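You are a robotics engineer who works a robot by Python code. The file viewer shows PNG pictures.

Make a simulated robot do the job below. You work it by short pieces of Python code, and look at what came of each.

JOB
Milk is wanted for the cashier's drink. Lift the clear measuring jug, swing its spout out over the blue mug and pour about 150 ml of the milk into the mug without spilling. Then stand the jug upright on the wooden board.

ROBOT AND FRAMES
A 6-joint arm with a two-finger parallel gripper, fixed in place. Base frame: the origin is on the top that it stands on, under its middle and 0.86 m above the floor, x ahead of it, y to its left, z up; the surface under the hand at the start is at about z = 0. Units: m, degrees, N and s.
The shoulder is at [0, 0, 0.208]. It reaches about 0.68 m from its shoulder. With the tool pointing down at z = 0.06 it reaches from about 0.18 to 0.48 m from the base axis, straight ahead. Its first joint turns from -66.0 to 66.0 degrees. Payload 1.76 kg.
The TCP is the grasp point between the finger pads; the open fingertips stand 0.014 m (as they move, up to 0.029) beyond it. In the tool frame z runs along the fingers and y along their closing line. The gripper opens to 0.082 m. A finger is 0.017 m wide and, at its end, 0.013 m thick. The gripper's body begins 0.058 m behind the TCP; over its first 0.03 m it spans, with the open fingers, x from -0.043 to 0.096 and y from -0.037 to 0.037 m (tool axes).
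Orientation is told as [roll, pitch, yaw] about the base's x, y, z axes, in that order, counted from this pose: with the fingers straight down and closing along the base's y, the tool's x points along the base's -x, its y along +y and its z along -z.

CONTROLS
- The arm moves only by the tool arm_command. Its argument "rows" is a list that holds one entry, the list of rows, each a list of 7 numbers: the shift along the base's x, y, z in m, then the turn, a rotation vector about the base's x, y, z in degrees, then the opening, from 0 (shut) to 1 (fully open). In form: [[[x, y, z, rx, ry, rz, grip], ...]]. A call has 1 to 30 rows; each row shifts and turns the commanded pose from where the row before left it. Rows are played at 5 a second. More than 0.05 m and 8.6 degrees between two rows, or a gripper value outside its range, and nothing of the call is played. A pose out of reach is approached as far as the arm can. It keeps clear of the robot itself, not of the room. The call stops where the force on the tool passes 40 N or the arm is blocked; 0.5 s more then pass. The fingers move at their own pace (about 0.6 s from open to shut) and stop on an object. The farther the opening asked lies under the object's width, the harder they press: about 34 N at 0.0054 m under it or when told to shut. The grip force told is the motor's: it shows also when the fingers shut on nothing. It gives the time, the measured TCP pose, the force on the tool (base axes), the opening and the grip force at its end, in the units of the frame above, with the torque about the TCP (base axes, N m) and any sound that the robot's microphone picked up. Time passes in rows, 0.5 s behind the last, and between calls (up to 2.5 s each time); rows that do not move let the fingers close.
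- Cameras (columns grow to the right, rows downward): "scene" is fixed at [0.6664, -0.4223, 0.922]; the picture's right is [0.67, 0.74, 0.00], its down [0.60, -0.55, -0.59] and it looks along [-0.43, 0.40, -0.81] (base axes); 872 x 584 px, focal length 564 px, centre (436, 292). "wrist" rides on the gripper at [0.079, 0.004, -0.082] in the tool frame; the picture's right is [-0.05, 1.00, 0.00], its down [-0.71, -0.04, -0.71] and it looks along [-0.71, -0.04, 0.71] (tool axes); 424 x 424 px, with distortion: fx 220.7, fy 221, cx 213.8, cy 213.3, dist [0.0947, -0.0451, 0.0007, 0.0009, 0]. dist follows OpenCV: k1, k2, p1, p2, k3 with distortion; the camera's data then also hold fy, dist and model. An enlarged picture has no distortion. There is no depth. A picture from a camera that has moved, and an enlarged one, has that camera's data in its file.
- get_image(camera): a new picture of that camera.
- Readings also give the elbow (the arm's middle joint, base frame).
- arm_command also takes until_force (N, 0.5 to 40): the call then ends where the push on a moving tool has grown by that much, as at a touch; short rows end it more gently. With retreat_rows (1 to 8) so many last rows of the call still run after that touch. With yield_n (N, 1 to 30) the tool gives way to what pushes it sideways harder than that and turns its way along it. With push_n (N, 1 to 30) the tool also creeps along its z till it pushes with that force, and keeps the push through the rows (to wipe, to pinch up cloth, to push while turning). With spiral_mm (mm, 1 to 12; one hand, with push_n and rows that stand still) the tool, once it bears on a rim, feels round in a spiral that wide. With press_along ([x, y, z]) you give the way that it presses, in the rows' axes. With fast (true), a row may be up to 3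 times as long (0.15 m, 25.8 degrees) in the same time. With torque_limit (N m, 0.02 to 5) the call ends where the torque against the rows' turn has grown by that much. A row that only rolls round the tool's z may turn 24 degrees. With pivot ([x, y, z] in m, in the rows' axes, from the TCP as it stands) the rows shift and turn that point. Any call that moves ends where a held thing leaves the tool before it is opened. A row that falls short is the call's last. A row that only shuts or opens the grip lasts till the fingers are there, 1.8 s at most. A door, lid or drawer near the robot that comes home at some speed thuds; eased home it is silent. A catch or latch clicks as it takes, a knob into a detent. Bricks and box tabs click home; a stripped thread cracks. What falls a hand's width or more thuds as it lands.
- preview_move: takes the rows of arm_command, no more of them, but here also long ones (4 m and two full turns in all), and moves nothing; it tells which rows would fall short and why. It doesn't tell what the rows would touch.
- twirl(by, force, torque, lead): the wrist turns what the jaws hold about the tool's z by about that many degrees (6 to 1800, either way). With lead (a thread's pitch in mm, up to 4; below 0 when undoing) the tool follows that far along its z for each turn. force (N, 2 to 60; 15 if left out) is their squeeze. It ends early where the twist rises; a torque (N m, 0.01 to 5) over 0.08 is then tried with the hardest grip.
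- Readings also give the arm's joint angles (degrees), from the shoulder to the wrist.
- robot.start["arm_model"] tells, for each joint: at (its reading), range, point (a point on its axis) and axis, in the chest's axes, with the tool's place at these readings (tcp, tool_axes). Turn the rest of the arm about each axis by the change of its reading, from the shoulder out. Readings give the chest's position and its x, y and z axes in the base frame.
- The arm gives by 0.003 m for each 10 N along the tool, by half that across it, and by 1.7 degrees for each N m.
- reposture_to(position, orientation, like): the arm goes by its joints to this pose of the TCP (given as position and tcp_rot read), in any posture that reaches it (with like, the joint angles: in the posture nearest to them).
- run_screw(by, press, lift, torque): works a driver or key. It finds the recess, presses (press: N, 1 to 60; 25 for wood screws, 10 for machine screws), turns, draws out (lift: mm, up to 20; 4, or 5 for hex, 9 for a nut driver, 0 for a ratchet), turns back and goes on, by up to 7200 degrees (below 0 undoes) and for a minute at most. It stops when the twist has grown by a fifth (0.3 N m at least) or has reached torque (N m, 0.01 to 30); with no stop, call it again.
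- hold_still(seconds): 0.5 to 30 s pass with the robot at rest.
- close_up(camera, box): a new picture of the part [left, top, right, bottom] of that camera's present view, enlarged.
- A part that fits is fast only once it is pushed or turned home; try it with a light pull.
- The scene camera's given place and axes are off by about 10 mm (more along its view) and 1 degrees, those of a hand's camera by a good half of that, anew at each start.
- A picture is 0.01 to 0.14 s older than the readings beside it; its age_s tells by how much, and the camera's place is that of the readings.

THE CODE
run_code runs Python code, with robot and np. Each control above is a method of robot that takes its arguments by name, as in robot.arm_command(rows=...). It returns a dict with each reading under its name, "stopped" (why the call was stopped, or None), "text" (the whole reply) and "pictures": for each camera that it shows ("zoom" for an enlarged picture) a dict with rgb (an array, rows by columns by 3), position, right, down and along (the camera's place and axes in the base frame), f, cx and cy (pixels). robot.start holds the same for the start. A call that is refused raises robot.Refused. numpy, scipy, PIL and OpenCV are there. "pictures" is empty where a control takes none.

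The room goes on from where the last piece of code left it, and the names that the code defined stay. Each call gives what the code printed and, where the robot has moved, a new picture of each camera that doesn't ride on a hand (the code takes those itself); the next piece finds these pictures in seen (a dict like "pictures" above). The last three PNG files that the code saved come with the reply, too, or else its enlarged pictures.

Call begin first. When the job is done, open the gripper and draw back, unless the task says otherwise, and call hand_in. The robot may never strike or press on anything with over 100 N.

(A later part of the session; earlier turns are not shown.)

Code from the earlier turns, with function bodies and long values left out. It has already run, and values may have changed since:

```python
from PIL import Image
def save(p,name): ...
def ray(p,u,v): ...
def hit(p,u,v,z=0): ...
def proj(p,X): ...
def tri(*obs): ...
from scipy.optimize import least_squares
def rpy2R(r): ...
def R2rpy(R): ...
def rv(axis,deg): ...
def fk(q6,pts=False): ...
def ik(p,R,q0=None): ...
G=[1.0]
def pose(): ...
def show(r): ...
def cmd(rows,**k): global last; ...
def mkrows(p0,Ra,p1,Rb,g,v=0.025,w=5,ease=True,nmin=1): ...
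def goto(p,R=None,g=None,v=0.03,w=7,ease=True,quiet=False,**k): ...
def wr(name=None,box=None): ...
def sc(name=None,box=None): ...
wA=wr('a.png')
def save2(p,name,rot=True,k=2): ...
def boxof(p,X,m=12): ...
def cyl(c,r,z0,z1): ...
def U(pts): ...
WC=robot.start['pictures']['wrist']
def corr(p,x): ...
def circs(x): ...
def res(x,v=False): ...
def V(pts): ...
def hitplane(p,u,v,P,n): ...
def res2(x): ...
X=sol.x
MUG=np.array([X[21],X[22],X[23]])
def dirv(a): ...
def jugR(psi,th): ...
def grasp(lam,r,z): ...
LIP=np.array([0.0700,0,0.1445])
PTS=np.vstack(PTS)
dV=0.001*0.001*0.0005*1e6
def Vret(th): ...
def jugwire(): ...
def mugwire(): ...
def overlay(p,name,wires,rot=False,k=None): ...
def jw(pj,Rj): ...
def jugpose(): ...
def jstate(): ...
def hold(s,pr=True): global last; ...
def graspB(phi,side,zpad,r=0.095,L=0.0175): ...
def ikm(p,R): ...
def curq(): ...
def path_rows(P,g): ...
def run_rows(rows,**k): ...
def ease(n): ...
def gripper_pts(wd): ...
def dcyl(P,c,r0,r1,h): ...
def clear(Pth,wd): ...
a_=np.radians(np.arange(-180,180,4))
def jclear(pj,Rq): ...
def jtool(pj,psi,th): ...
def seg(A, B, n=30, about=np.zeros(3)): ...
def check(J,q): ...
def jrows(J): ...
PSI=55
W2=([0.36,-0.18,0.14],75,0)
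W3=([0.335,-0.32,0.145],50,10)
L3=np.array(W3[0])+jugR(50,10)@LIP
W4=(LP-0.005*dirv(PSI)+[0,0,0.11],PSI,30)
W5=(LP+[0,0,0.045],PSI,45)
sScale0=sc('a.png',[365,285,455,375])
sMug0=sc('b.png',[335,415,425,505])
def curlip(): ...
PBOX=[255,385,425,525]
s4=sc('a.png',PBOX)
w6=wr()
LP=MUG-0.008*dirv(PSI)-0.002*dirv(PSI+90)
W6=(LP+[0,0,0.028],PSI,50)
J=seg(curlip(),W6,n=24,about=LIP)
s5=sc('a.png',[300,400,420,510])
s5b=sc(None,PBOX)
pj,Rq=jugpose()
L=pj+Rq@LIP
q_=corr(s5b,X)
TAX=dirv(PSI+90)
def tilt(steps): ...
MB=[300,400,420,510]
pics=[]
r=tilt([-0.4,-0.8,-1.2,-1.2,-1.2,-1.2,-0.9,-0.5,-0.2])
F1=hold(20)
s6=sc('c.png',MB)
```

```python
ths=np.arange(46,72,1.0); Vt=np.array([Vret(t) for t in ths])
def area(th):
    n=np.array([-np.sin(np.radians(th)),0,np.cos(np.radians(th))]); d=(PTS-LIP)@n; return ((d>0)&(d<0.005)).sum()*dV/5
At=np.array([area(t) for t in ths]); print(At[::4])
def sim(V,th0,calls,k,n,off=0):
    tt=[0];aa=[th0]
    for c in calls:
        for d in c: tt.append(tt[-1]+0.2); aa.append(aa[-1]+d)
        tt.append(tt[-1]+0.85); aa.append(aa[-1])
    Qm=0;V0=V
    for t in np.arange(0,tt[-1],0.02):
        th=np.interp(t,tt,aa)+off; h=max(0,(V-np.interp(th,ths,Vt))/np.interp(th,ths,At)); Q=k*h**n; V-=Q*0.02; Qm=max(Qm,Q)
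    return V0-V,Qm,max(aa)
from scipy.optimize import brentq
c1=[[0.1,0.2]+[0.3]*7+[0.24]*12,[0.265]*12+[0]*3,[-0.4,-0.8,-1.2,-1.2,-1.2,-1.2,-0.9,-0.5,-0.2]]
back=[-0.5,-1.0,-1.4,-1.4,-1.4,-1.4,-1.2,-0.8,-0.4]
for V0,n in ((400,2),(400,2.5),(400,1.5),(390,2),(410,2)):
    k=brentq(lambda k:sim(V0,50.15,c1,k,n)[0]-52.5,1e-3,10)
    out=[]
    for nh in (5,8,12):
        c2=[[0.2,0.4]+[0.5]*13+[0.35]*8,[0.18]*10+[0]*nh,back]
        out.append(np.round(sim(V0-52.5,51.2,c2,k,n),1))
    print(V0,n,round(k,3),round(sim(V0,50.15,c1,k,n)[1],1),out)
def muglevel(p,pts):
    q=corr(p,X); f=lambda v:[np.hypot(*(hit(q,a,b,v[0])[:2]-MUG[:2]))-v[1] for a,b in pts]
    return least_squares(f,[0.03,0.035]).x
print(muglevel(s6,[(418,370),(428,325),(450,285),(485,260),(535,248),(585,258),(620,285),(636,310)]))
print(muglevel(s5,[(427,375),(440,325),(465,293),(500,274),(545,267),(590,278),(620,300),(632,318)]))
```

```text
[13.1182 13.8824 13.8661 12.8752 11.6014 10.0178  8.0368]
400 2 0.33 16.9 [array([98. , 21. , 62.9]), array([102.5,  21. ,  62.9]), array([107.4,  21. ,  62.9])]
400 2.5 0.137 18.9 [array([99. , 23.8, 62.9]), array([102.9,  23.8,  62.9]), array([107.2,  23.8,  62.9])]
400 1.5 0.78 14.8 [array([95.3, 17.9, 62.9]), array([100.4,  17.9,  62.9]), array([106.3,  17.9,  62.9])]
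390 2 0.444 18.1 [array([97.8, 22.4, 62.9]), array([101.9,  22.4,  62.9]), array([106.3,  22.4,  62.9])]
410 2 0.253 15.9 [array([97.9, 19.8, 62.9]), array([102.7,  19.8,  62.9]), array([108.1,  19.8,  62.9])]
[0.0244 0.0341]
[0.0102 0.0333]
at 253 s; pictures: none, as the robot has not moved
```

```python
pics=[]
r=tilt([0.2,0.4]+[0.5]*13+[0.35]*8); pics.append(sc(None,MB))
if not r['stopped']:
    r=tilt([0.18]*10+[0]*4); pics.append(sc(None,MB))
r=tilt(back)
hold(3); F2=hold(25); print('poured ml',(F2[2]+5.60)/9.81/1.03*1000)
for i,p_ in enumerate(pics): save(p_,'ab'[i]+'.png')
s7=sc('c.png',MB)
```

```text
t 258.2 tilt 60.52 lip [ 0.3967 -0.3029  0.1236] F [-0.3, 0.4, -5.7] None
t 261.9 tilt 62.55 lip [ 0.3967 -0.3022  0.1229] F [0.5, 0.3, -4.6] None
t 264.8 tilt 52.88 lip [ 0.3979 -0.3039  0.1229] F [0.4, -0.3, -4.2] None
hold 3 F [-0.09, -0.02, -4.07] M [-0.04, 0.06, -0.01] w 0.0098
hold 25 F [-0.04, -0.04, -4.12] M [-0.02, 0.09, 0.01] w 0.0098
poured ml 146.47229397385266
at 293 s; pictures: scene, a.png, b.png, c.png
```

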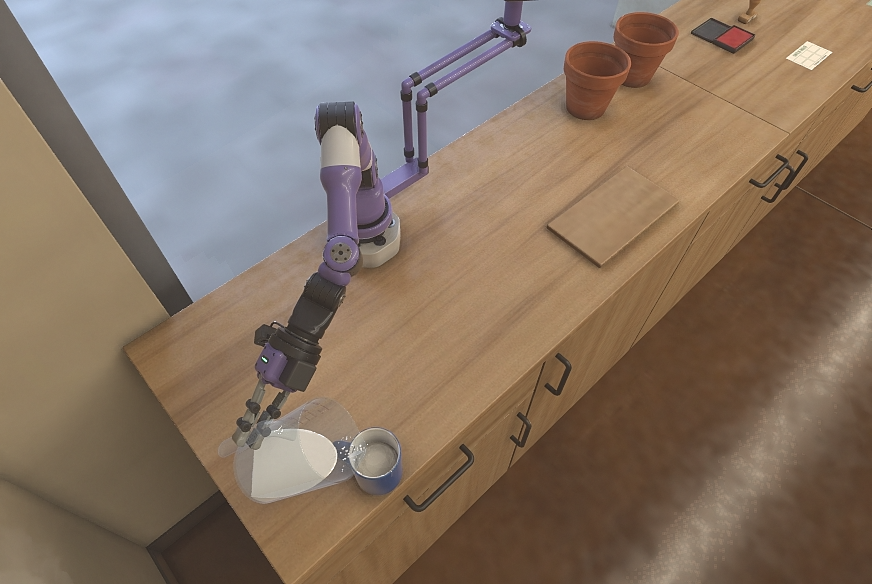

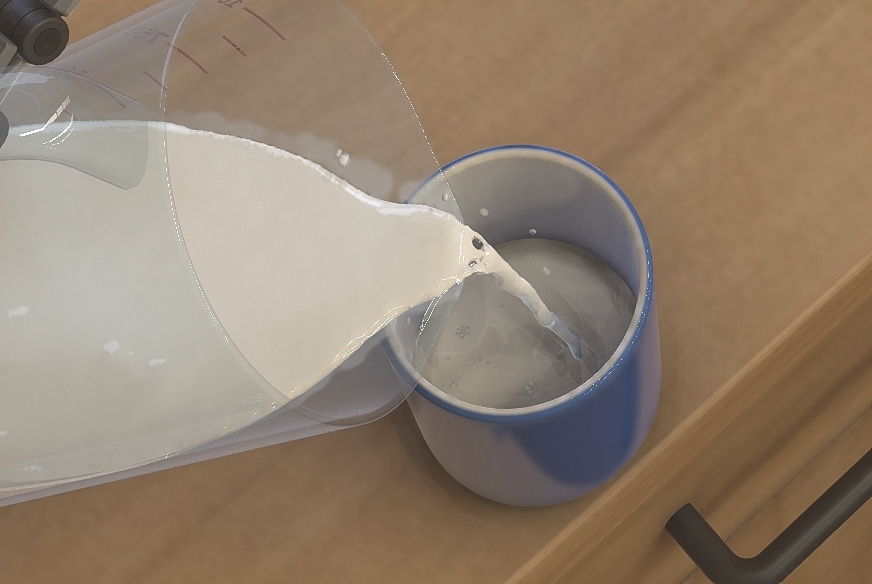

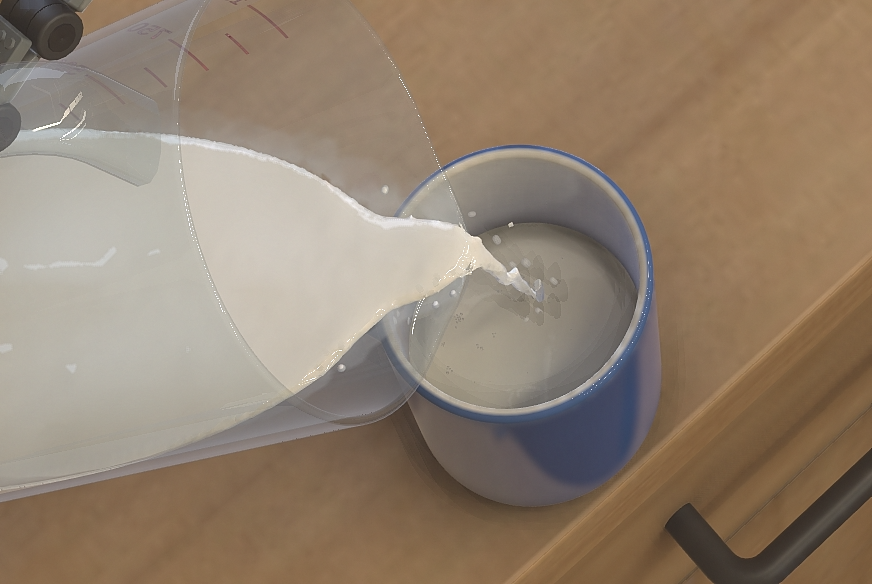

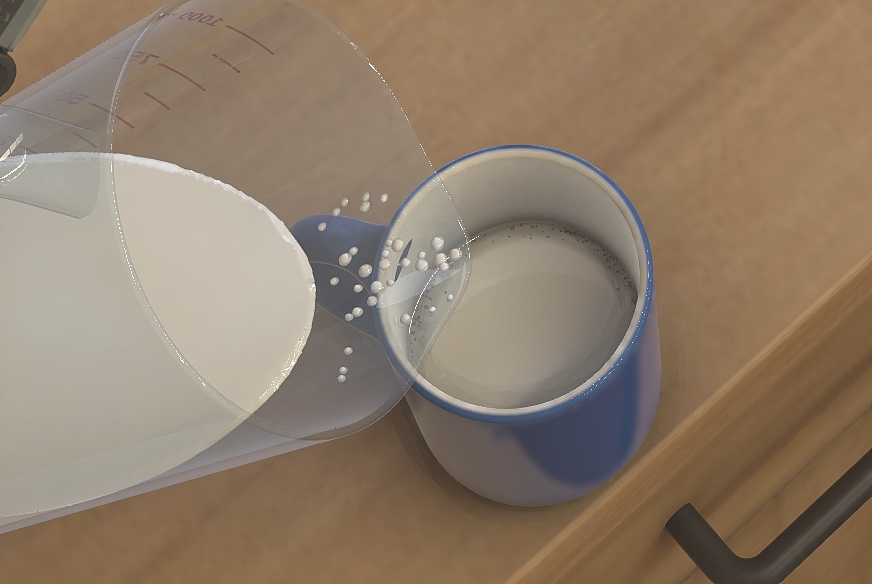

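```python
lv=muglevel(s7,[(408,345),(418,302),(445,262),(485,231),(530,220),(580,231),(620,263),(638,300)]); print(lv,'ml approx',np.pi*((lv[1]+0.0333)/2)**2*(lv[0]-0.0102)*1e6)
R1=(LP-0.003*dirv(PSI)+[0,0,0.058],PSI,45)
back_segs=[seg(curlip(),R1,n=18,about=LIP),seg(R1,W4,about=LIP),seg(W4,(L3,50,10),about=LIP),seg(W3,W2)]
q=curq()
for J in back_segs: q=check(J,q)
for J in back_segs:
    r=run_rows(jrows(J)); jstate()
    if r['stopped']: break
hold(4); F3=hold(20); print('poured ml',(F3[2]+5.59)/9.81/1.03*1000)
sScale1=sc('a.png',[365,285,455,375]); sMug1=sc('b.png',[335,415,425,505]); sc('c.png',[220,370,450,540])
```

```text
[0.0459 0.0345] ml approx 128.77380523709078
err 0.0 qmin [ 38.  25.  86.  22.   4. -45.] qmax [ 44.  26.  90.  31.  12. -43.] clear jug-mug,jug z,hand-mug,hand z [0.0153 0.0517 0.1417 0.1976]
err 0.0 qmin [ 44.  24.  77.   5.  12. -43.] qmax [ 55.  26.  86.  22.  26. -35.] clear jug-mug,jug z,hand-mug,hand z [0.0329 0.0645 0.1578 0.2068]
err 0.0 qmin [ 55.  13.  77.  -8.  26. -35.] qmax [ 57.  26.  89.   5.  33. -13.] clear jug-mug,jug z,hand-mug,hand z [0.0244 0.0894 0.1646 0.2176]
err 0.0 qmin [ 57.  10.  89. -36.  32. -13.] qmax [ 58.  13.  97.  -8.  33. -11.] clear jug-mug,jug z,hand-mug,hand z [0.0414 0.1363 0.1246 0.2139]
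t 296.8 p [0.3035, -0.4165, 0.2418] rpy [-52.6, -31.1, -1.0] F [0.3, -1.0, -4.1] M [-0.12, 0.12, 0.01] w 0.0098 32.9 q [43.7, 24.9, 0.0, 85.9, 22.3, 12.3, -43.6] stop None
jug base [ 0.3078 -0.4285  0.1006] psi 55.0 tilt 45.41 side 0.29 lip [ 0.3952 -0.304   0.1522]
t 302.9 p [0.2869, -0.4369, 0.2537] rpy [-36.3, -38.7, -10.5] F [0.0, -0.2, -4.2] M [-0.14, 0.14, 0.01] w 0.0098 32.6 q [54.5, 25.9, 0.0, 76.7, 4.8, 26.4, -35.1] stop None
jug base [ 0.3129 -0.4181  0.1156] psi 55.0 tilt 30.07 side 0.24 lip [ 0.3895 -0.3094  0.2056]
t 309.0 p [0.2767, -0.3696, 0.2654] rpy [-10.8, -44.1, -32.9] F [-0.8, -0.1, -4.3] M [-0.22, 0.23, -0.01] w 0.0098 33.3 q [56.4, 13.1, 0.0, 88.4, -7.0, 33.5, -12.8] stop None
jug base [ 0.3332 -0.3188  0.1457] psi 49.7 tilt 10.28 side 0.39 lip [ 0.395  -0.2472  0.2754]
t 315.3 p [0.3254, -0.2685, 0.2459] rpy [3.4, -44.8, -17.6] F [0.3, 0.0, -3.7] M [-0.3, 0.15, -0.02] w 0.0098 32.6 q [56.9, 10.7, 0.0, 96.4, -35.4, 31.9, -10.5] stop None
jug base [ 0.3605 -0.1794  0.1414] psi 75.1 tilt 0.14 side 0.11 lip [ 0.3789 -0.1115  0.2857]
hold 4 F [-0.08, -0.06, -4.0] M [-0.33, 0.16, -0.02] w 0.0098
hold 20 F [-0.03, 0.06, -4.25] M [-0.37, 0.12, 0.02] w 0.0098
poured ml 132.61680670605583
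at 339 s; pictures: scene, a.png, b.png, c.png
```

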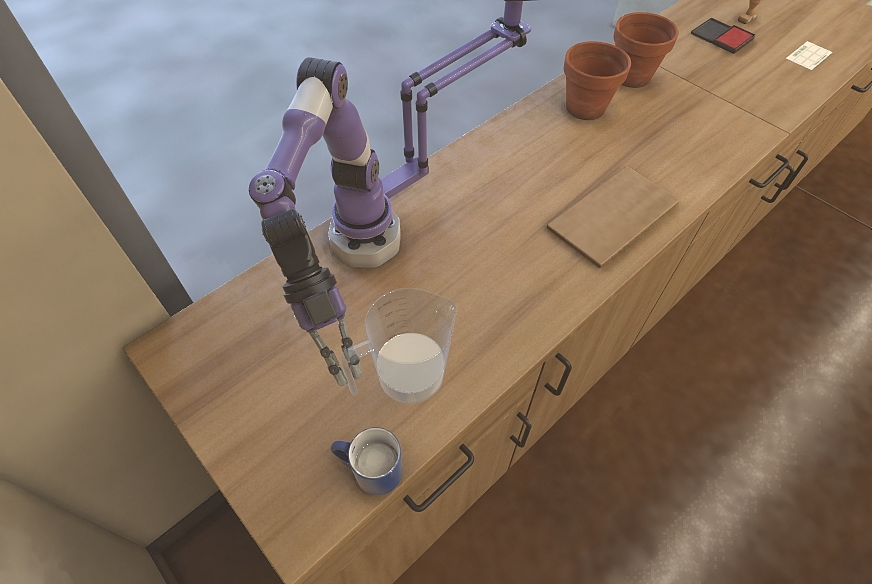

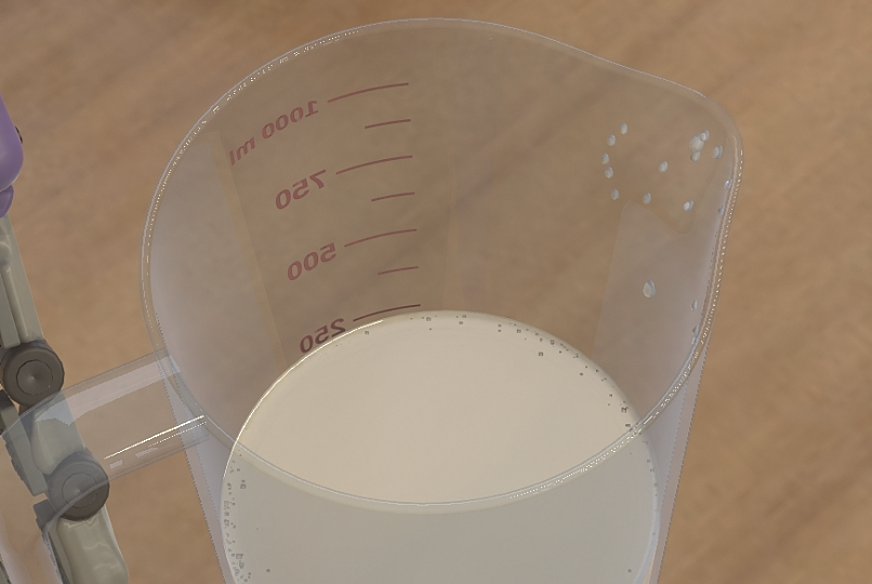

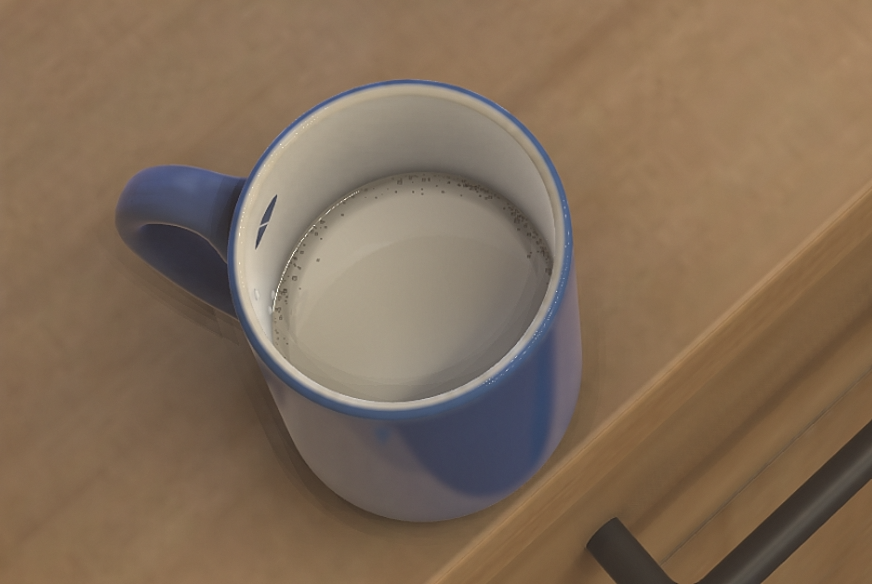

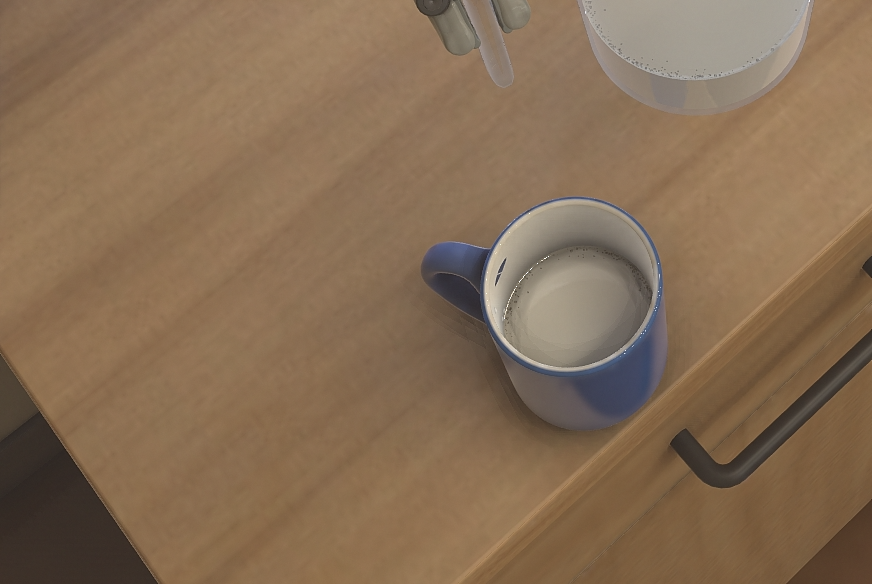

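```python
Fs=[hold(30)[2] for _ in range(2)]
after=(4.07*3+4.12*25+4.0*4+4.25*20-30*sum(Fs))/(52+60); print(after,(5.60-after)/9.81/1.03*1000)
A=Image.fromarray(sScale0['rgb']).crop((310,180,460,330)).resize((600,600),Image.BICUBIC)
B=Image.fromarray(sScale1['rgb']).crop((319,200,469,350)).resize((600,600),Image.BICUBIC)
Image.fromarray(np.hstack([np.array(A),np.array(B)])).save('a.png')
w8=wr(); save2(w8,'b.png')
print(muglevel(sMug1,[(271,320),(283,272),(315,220),(360,187),(420,171),(480,184),(525,215),(552,262)]),muglevel(sMug0,[(294,360),(308,312),(340,268),(385,240),(435,230),(490,240),(530,268),(546,290)]))
```

```text
hold 30 F [0.02, -0.03, -4.12] M [-0.35, 0.18, 0.01] w 0.0098
hold 30 F [-0.01, -0.04, -4.11] M [-0.36, 0.16, 0.01] w 0.0098
4.134910714285715 144.99661388857072
[0.0461 0.0347] [0.0062 0.0341]
at 399 s; pictures: scene, a.png, b.png
```

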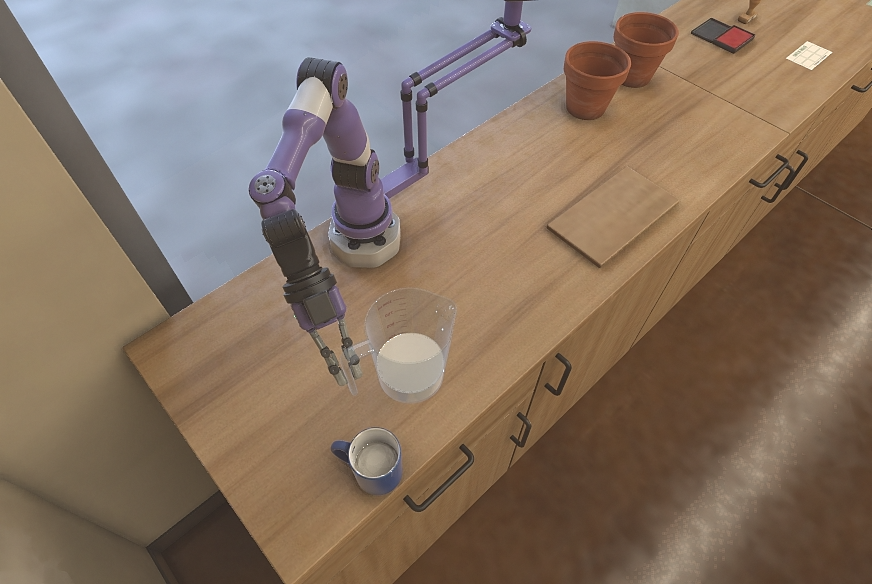

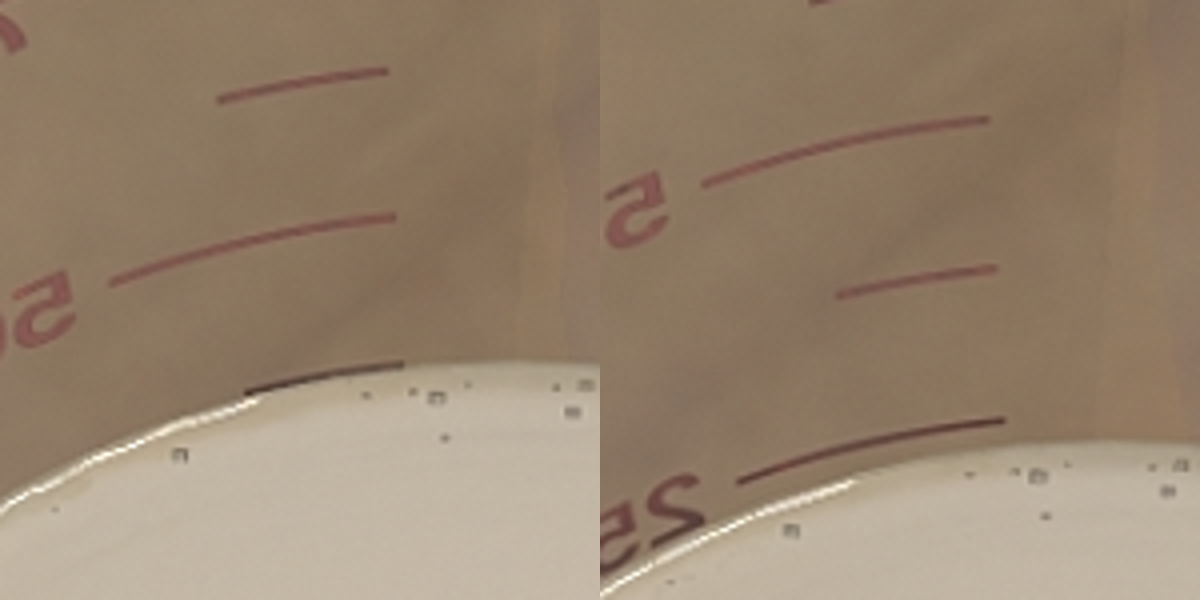

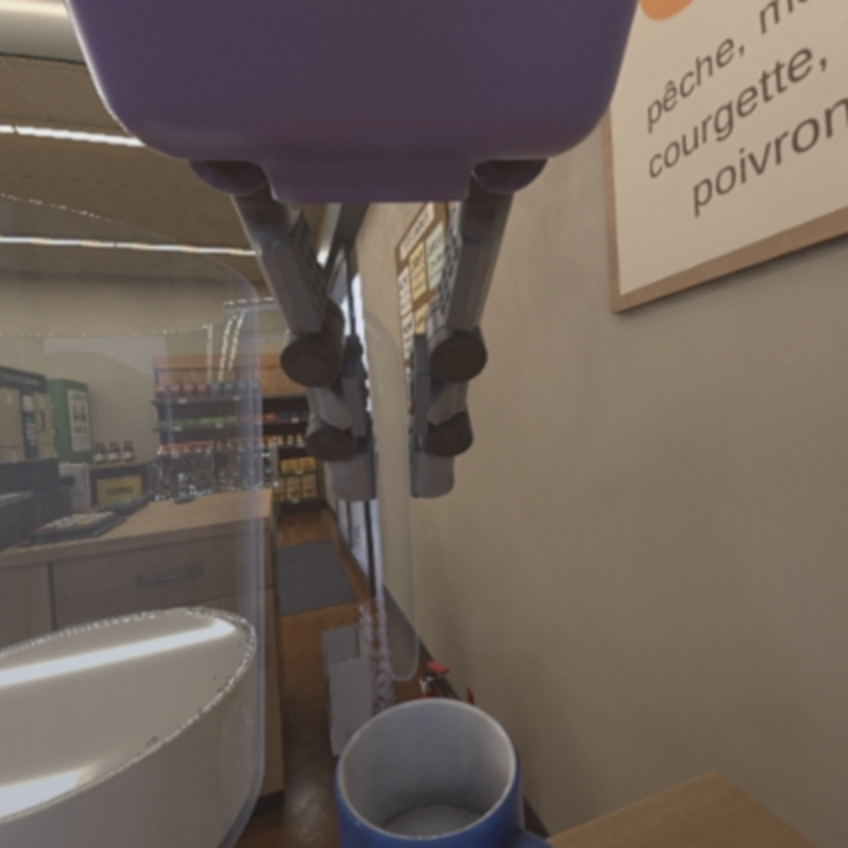

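```python
sBd=sc('a.png',[535,155,695,275])
T1=([0.37,0.03,0.10],108,0); T2=([0.35,0.25,0.08],128,0); T3=([0.32,0.45,0.06],138,0)
pj,Rq=jugpose()
cs=[seg((pj,75.1,0.1),T1),seg(T1,T2),seg(T2,T3)]
q=curq()
for J in cs: q=check(J,q)
for J in cs[:2]:
    r=run_rows(jrows(J)); jstate()
    if r['stopped']: break
hold(1)
w9=wr(); save2(w9,'b.png')
```

```text
err 0.0 qmin [ 29.   7.  96. -37.  24. -20.] qmax [ 57.  11. 110. -35.  32. -10.] clear jug-mug,jug z,hand-mug,hand z [0.0557 0.1    0.1179 0.1739]
err 0.0 qmin [-12.   7. 106. -36.  17. -20.] qmax [ 29.  14. 113. -21.  24. -11.] clear jug-mug,jug z,hand-mug,hand z [0.2347 0.08   0.187  0.1539]
err 0.0 qmin [-42.  14.  74. -21.  16. -11.] qmax [-12.  38. 106.  -6.  23.   0.] clear jug-mug,jug z,hand-mug,hand z [0.454  0.06   0.3462 0.1339]
t 405.5 p [0.3871, -0.0649, 0.2045] rpy [3.6, -44.9, 15.1] F [0.5, -0.5, -3.6] M [-0.43, -0.07, -0.02] w 0.0098 33.3 q [29.6, 8.1, 0.0, 110.0, -36.2, 24.2, -19.6] stop None
jug base [0.3684 0.0293 0.1002] psi 107.9 tilt -0.00 side 0.00 lip [0.3469 0.0959 0.2447]
t 411.5 p [0.4007, 0.1675, 0.1824] rpy [3.4, -44.6, 35.4] F [0.2, 0.1, -4.0] M [-0.32, -0.2, -0.01] w 0.0098 33.6 q [-11.6, 14.4, 0.0, 106.1, -20.6, 17.5, -11.3] stop None
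jug base [0.3504 0.2489 0.0778] psi 128.1 tilt 0.13 side 0.31 lip [0.3076 0.3048 0.2222]
hold 1 F [0.23, 0.04, -4.12] M [-0.3, -0.2, -0.02] w 0.0098
at 413 s; pictures: scene, a.png, b.png
```

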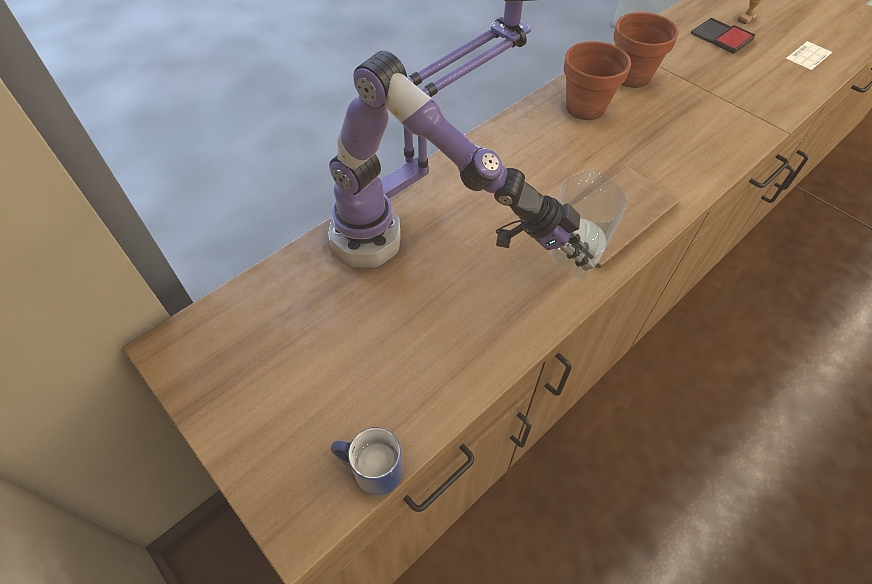

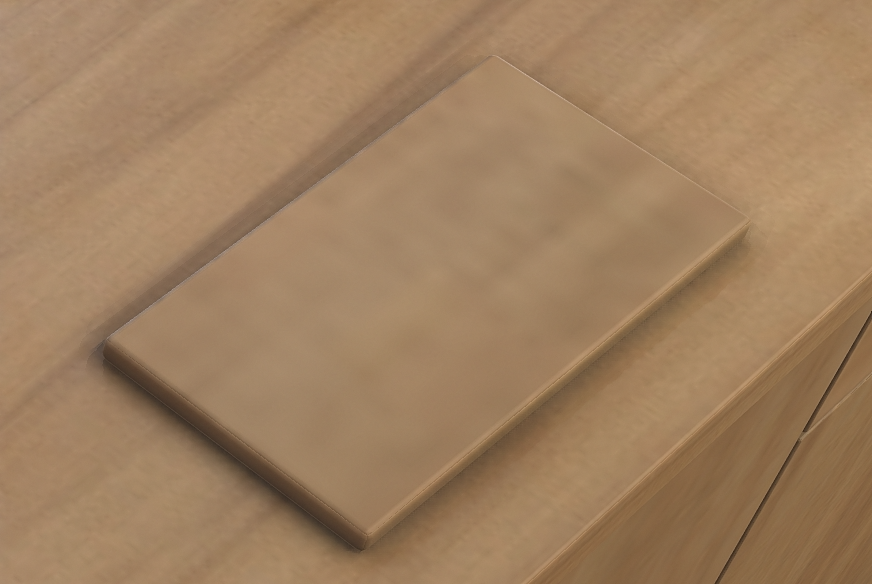

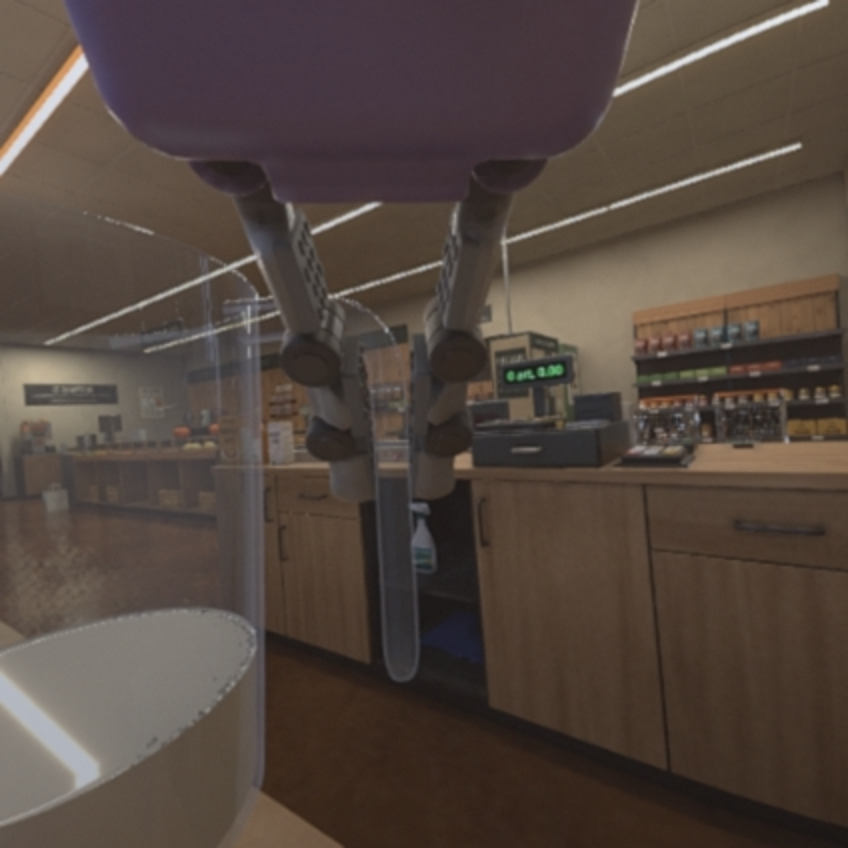

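```python
q_=corr(sBd,X); BC=np.array([hit(q_,*c,0.012) for c in [(105,341),(494,55),(748,216),(367,535)]]); print(BC,BC.mean(0))
# cross-check with earlier wrist views (near corner)
print(hit(corr(wA,X),419,152,0.012), hit(corr(WC,X),321,88,0.012),hit(corr(WC,X),301,168,0.012))
Bm=BC.mean(0); T3=([Bm[0],Bm[1]-0.005,0.045],136,-0.5)
pj,Rq=jugpose(); J=seg((pj,128.1,0.1),T3); check(J,curq())
run_rows(jrows(J)); hold(2); jstate()
pj,Rq=jugpose()
foot=[np.c_[pj[0]+.05*np.cos(a_),pj[1]+.05*np.sin(a_),0.012+0*a_]]
s9=sc(None,[535,115,695,275]); overlay(s9,'a.png',jw(pj,Rq)+foot)
```

```text
[[0.2428 0.3099 0.012 ]
 [0.2516 0.588  0.012 ]
 [0.3953 0.5851 0.012 ]
 [0.3891 0.3072 0.012 ]] [0.3197 0.4476 0.012 ]
[0.3808 0.2986 0.012 ] [0.2346 0.3077 0.012 ] [0.3832 0.3086 0.012 ]
err 0.0 qmin [-42.  14.  80. -21.  15. -12.] qmax [-11.  37. 107.  -5.  18.   1.] clear jug-mug,jug z,hand-mug,hand z [0.4527 0.0446 0.3445 0.1179]
t 418.8 p [0.3806, 0.3686, 0.1498] rpy [4.4, -44.6, 42.5] F [-0.4, 0.1, -4.5] M [-0.29, -0.25, 0.0] w 0.0098 33.6 q [-41.8, 37.1, 0.0, 79.5, -5.3, 18.7, 1.1] stop None
hold 2 F [-0.02, 0.11, -4.21] M [-0.31, -0.3, 0.0] w 0.0098
jug base [0.3189 0.4433 0.0464] psi 135.9 tilt -0.58 side 0.27 lip [0.2702 0.4915 0.1916]
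at 421 s; pictures: scene, a.png
```

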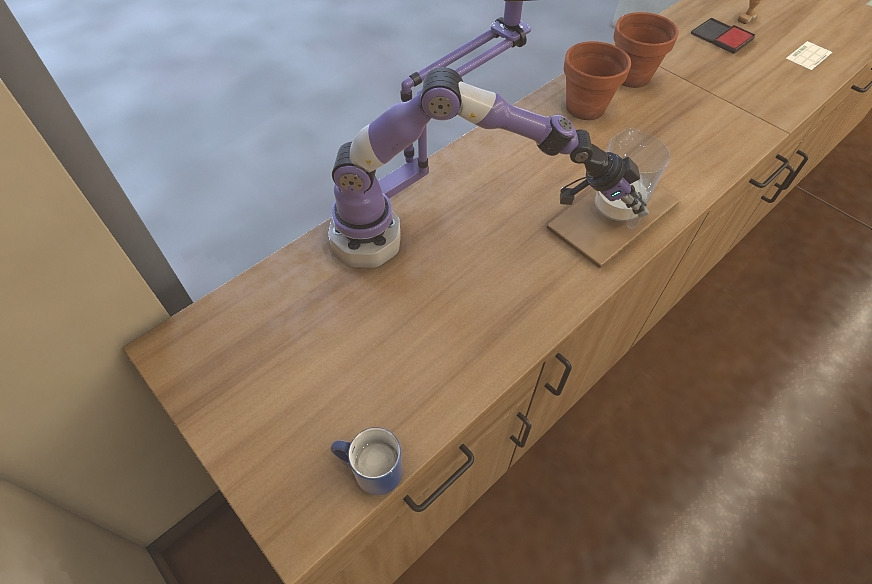

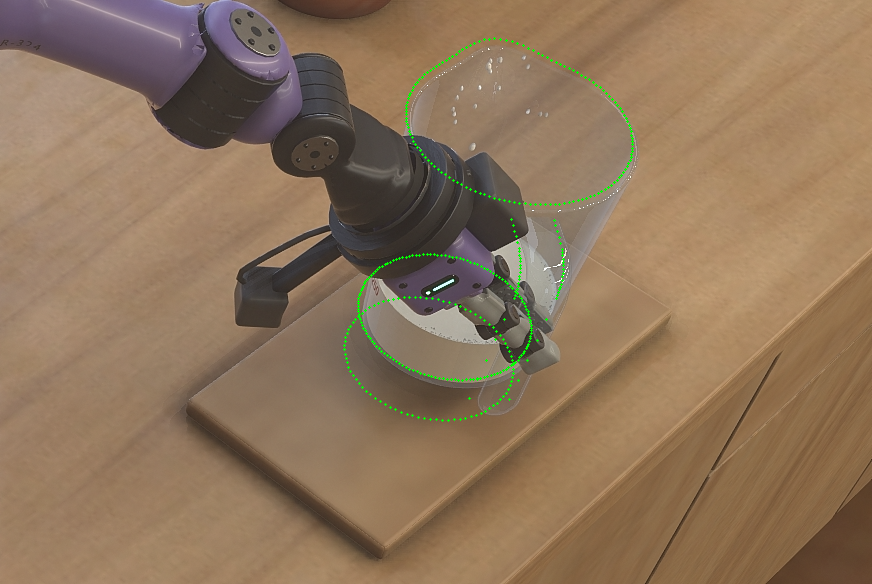

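```python
s=np.diff(ease(12)); r=cmd([[-0.003*d,0,-0.022*d,0,0,0,0] for d in s],until_force=4); show(r); jstate()
if not r['stopped']:
    r=cmd([[0,0,-0.0008,0,0,0,0]]*25,until_force=3); show(r)
hold(3); jstate()
s9=sc(None,[545,125,685,265]); overlay(s9,'a.png',jw(*jugpose()))
```

```text
t 423.4 p [0.3784, 0.3684, 0.1282] rpy [4.4, -44.6, 42.5] F [-0.1, 0.0, -4.0] M [-0.3, -0.24, 0.0] w 0.0098 33.4 q [-42.1, 39.1, 0.0, 81.6, -4.9, 14.6, 0.9] stop None
jug base [0.3166 0.4432 0.0248] psi 135.9 tilt -0.58 side 0.27 lip [0.2679 0.4914 0.17  ]
t 426.8 p [0.3783, 0.3678, 0.1186] rpy [4.6, -44.8, 42.3] F [1.0, -0.4, -2.6] M [-0.18, -0.25, -0.04] w 0.0098 32.8 q [-41.9, 40.0, 0.0, 82.5, -5.1, 12.7, 0.8] stop stopped in row 14: the force on the tool changed by as much as was asked; the commanded pose now lies on the row's line, as far along as the tool got
hold 3 F [0.52, -0.4, -1.35] M [-0.15, -0.27, -0.07] w 0.0098
jug base [0.3158 0.4442 0.0156] psi 135.8 tilt -0.71 side -0.04 lip [0.2668 0.4917 0.1609]
at 430 s; pictures: scene, a.png
```

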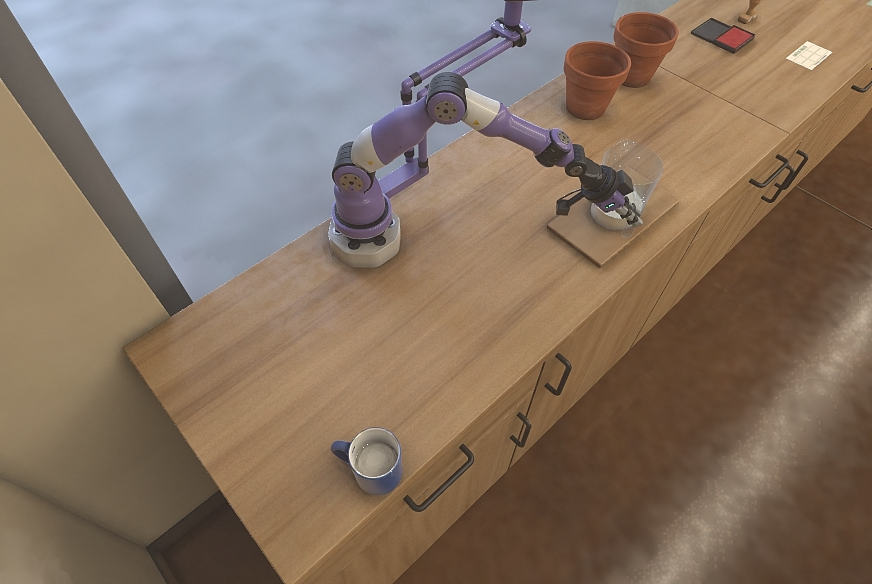

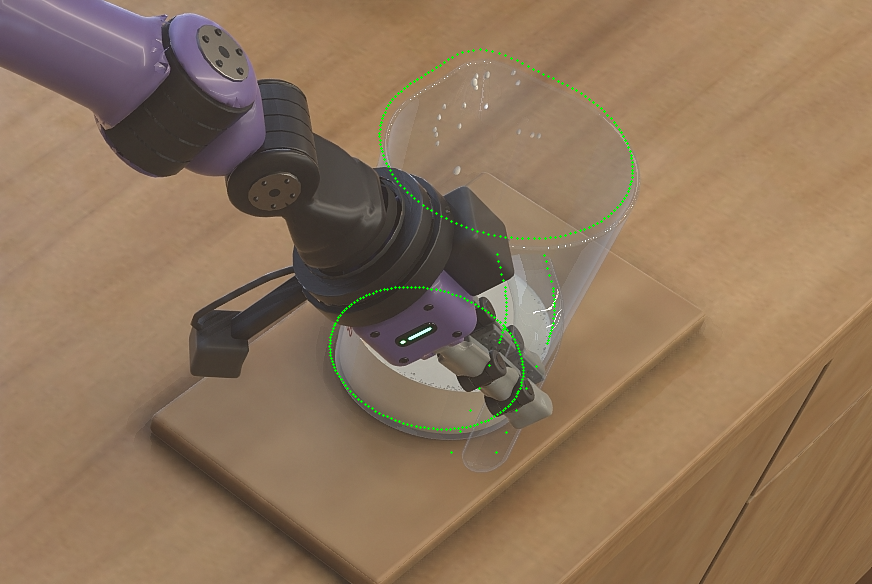

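```python
p,R=pose(); pj,Rq=jugpose(); piv=pj+Rq@[-0.047,0,0]-p
r=cmd([[0,0,-0.0001,*(Rq[:,1]*0.2),0]]*3+[[0]*7]*2,pivot=[float(x) for x in piv]); show(r); hold(2); jstate()
r=cmd([[0,0,0,0,0,0,g] for g in (0.04,0.08,0.12,0.16,0.21,0.27,0.33,0.33)]); G[0]=0.33; show(r)
hold(3)
w9=wr(); save2(w9,'a.png'); sc('b.png',[545,125,685,265])
```

```text
t 430.8 p [0.3772, 0.3696, 0.1191] rpy [4.1, -44.5, 42.7] F [0.5, -0.8, -1.9] M [-0.15, -0.23, -0.04] w 0.0098 33.2 q [-42.4, 40.0, 0.0, 82.1, -4.4, 13.3, 0.8] stop None
hold 2 F [0.47, -0.4, -2.12] M [-0.12, -0.2, -0.03] w 0.0098
jug base [0.3155 0.4441 0.0154] psi 135.9 tilt -0.38 side 0.38 lip [0.2667 0.4929 0.1603]
t 435.4 p [0.3768, 0.3692, 0.1178] rpy [3.6, -44.7, 42.8] F [-0.3, -0.2, -0.3] M [0.01, 0.0, -0.01] w 0.0274 0.1 q [-42.8, 39.9, 0.0, 82.6, -3.8, 12.6, 0.7] stop None
hold 3 F [-0.16, 0.01, -0.25] M [-0.04, 0.0, 0.01] w 0.0274
at 438 s; pictures: scene, a.png, b.png
```

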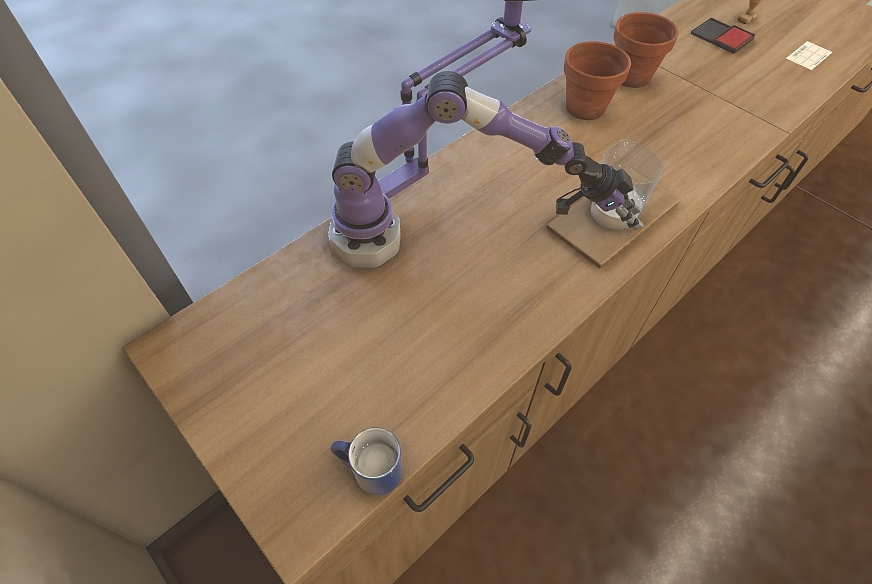

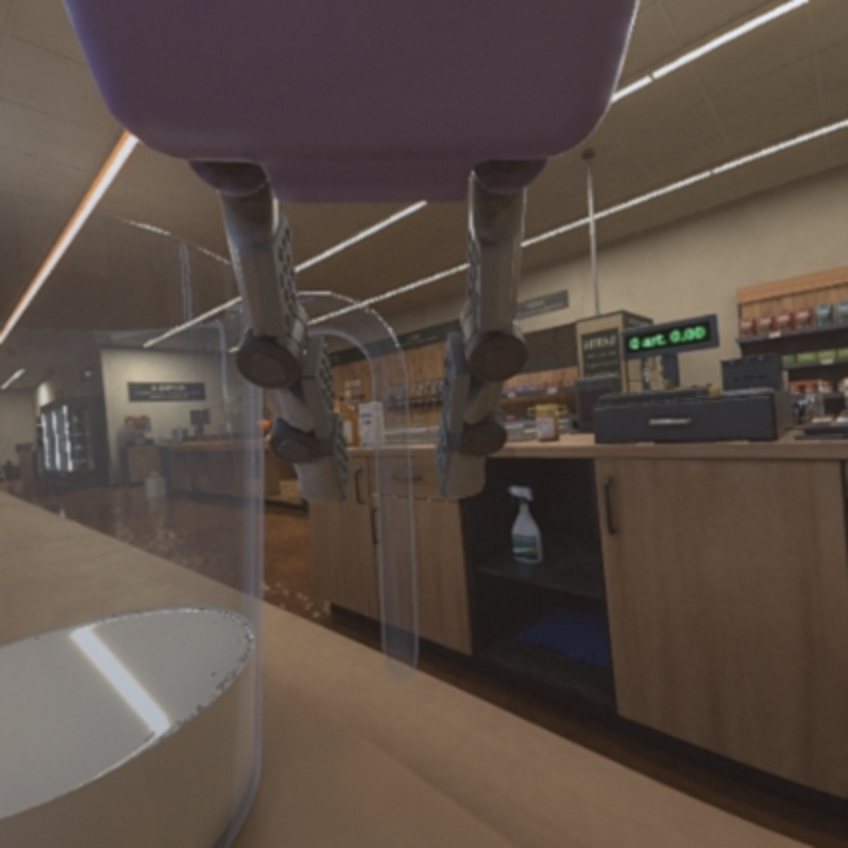

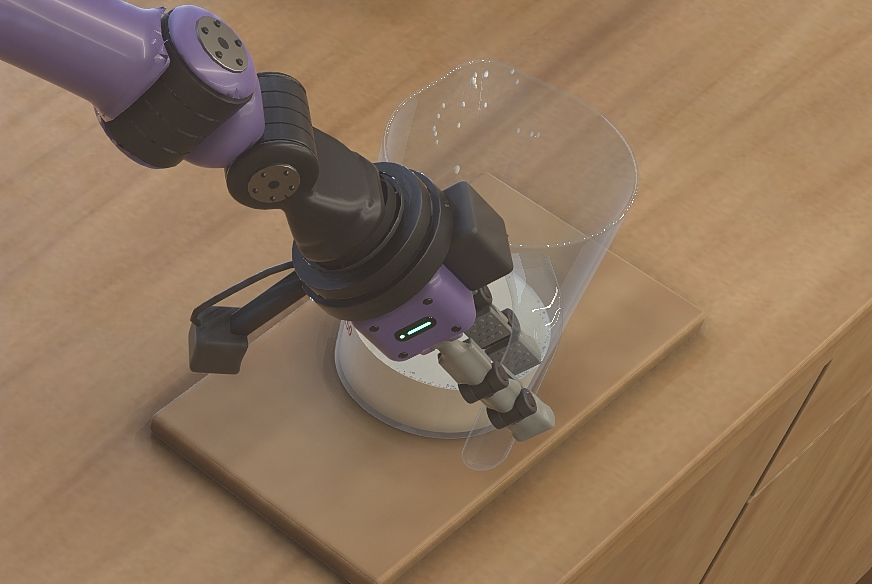

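```python
p,R=pose()
r=goto(p-0.09*R[:,2],R,v=0.012,until_force=3)
if not r['stopped']:
    p,R=pose(); goto([0.29,0.20,0.23],rv([0,0,1],-5)@R,v=0.02)
    G[0]=1.0; r=cmd([[0,0,0,0,0,0,1.0]]*3); show(r)
hold(4)
sc('a.png',[545,125,685,265]); sc('b.png',[230,330,530,540]); 
w9=wr(); save2(w9,'c.png')
```

```text
t 442.8 p [0.3351, 0.3218, 0.1821] rpy [3.6, -44.7, 42.8] F [0.9, 0.6, 0.4] M [0.0, -0.02, -0.05] w 0.0274 0.1 q [-41.4, 18.7, 0.0, 100.3, -4.8, 16.3, 0.3] stop None
t 445.4 p [0.2888, 0.2014, 0.2309] rpy [3.6, -44.3, 38.1] F [-0.2, -1.1, 0.8] M [-0.01, 0.02, -0.01] w 0.0274 0.1 q [-26.5, -11.5, 0.0, 123.4, -12.8, 24.3, -3.0] stop None
t 446.9 p [0.2888, 0.2013, 0.2308] rpy [3.6, -44.3, 38.1] F [0.2, 0.4, 1.0] M [-0.02, 0.0, 0.02] w 0.0817 0.0 q [-26.5, -11.5, 0.0, 123.5, -12.8, 24.3, -3.0] stop None
hold 4 F [0.04, -0.02, 0.02] M [0.03, -0.01, 0.0] w 0.0817
at 451 s; pictures: scene, a.png, b.png, c.png
```

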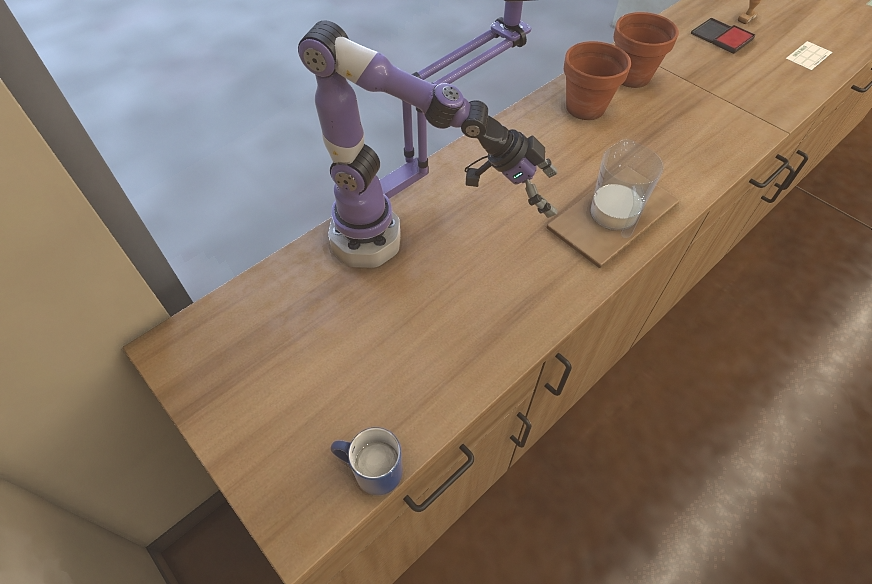

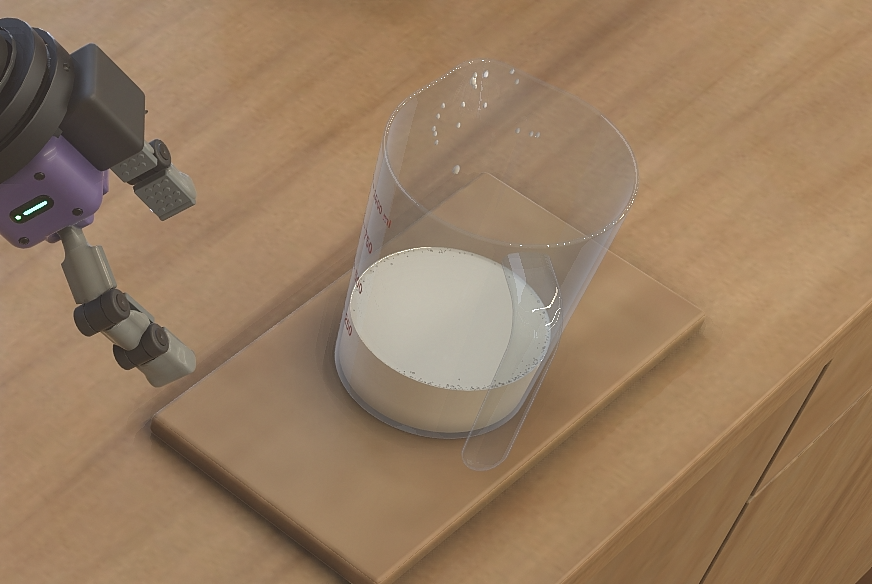

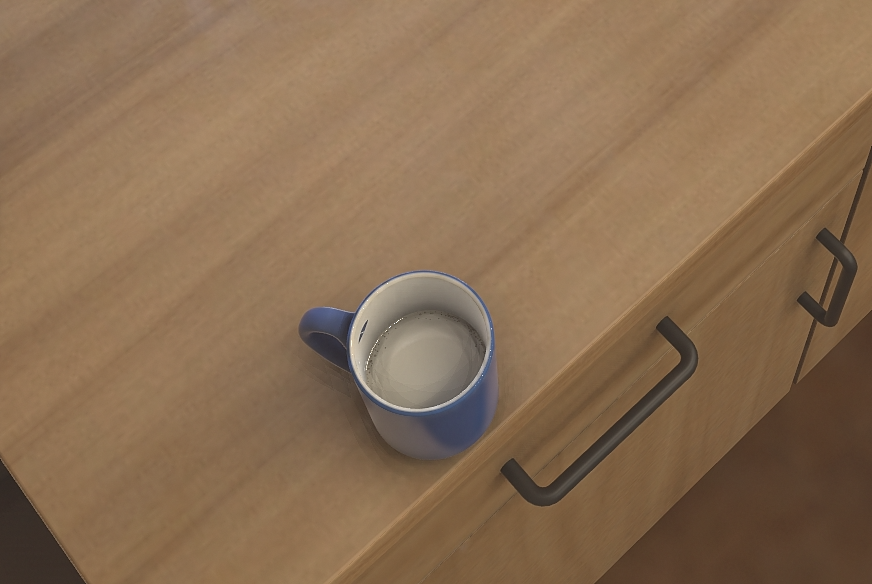

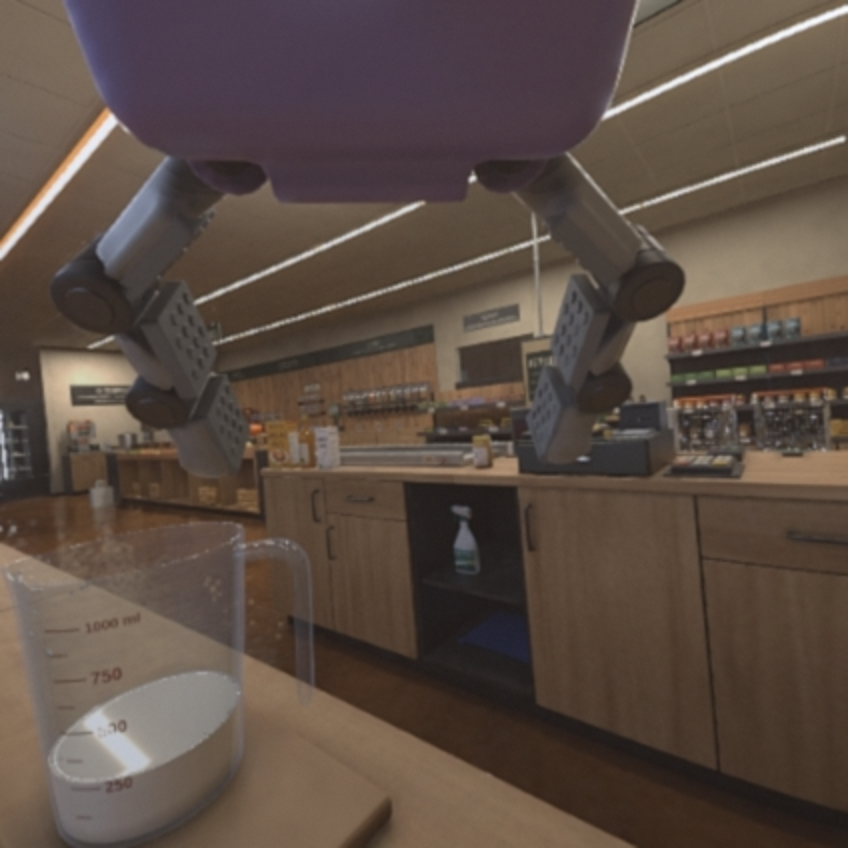

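Request:
hand_in()

```text
Handed in.
```

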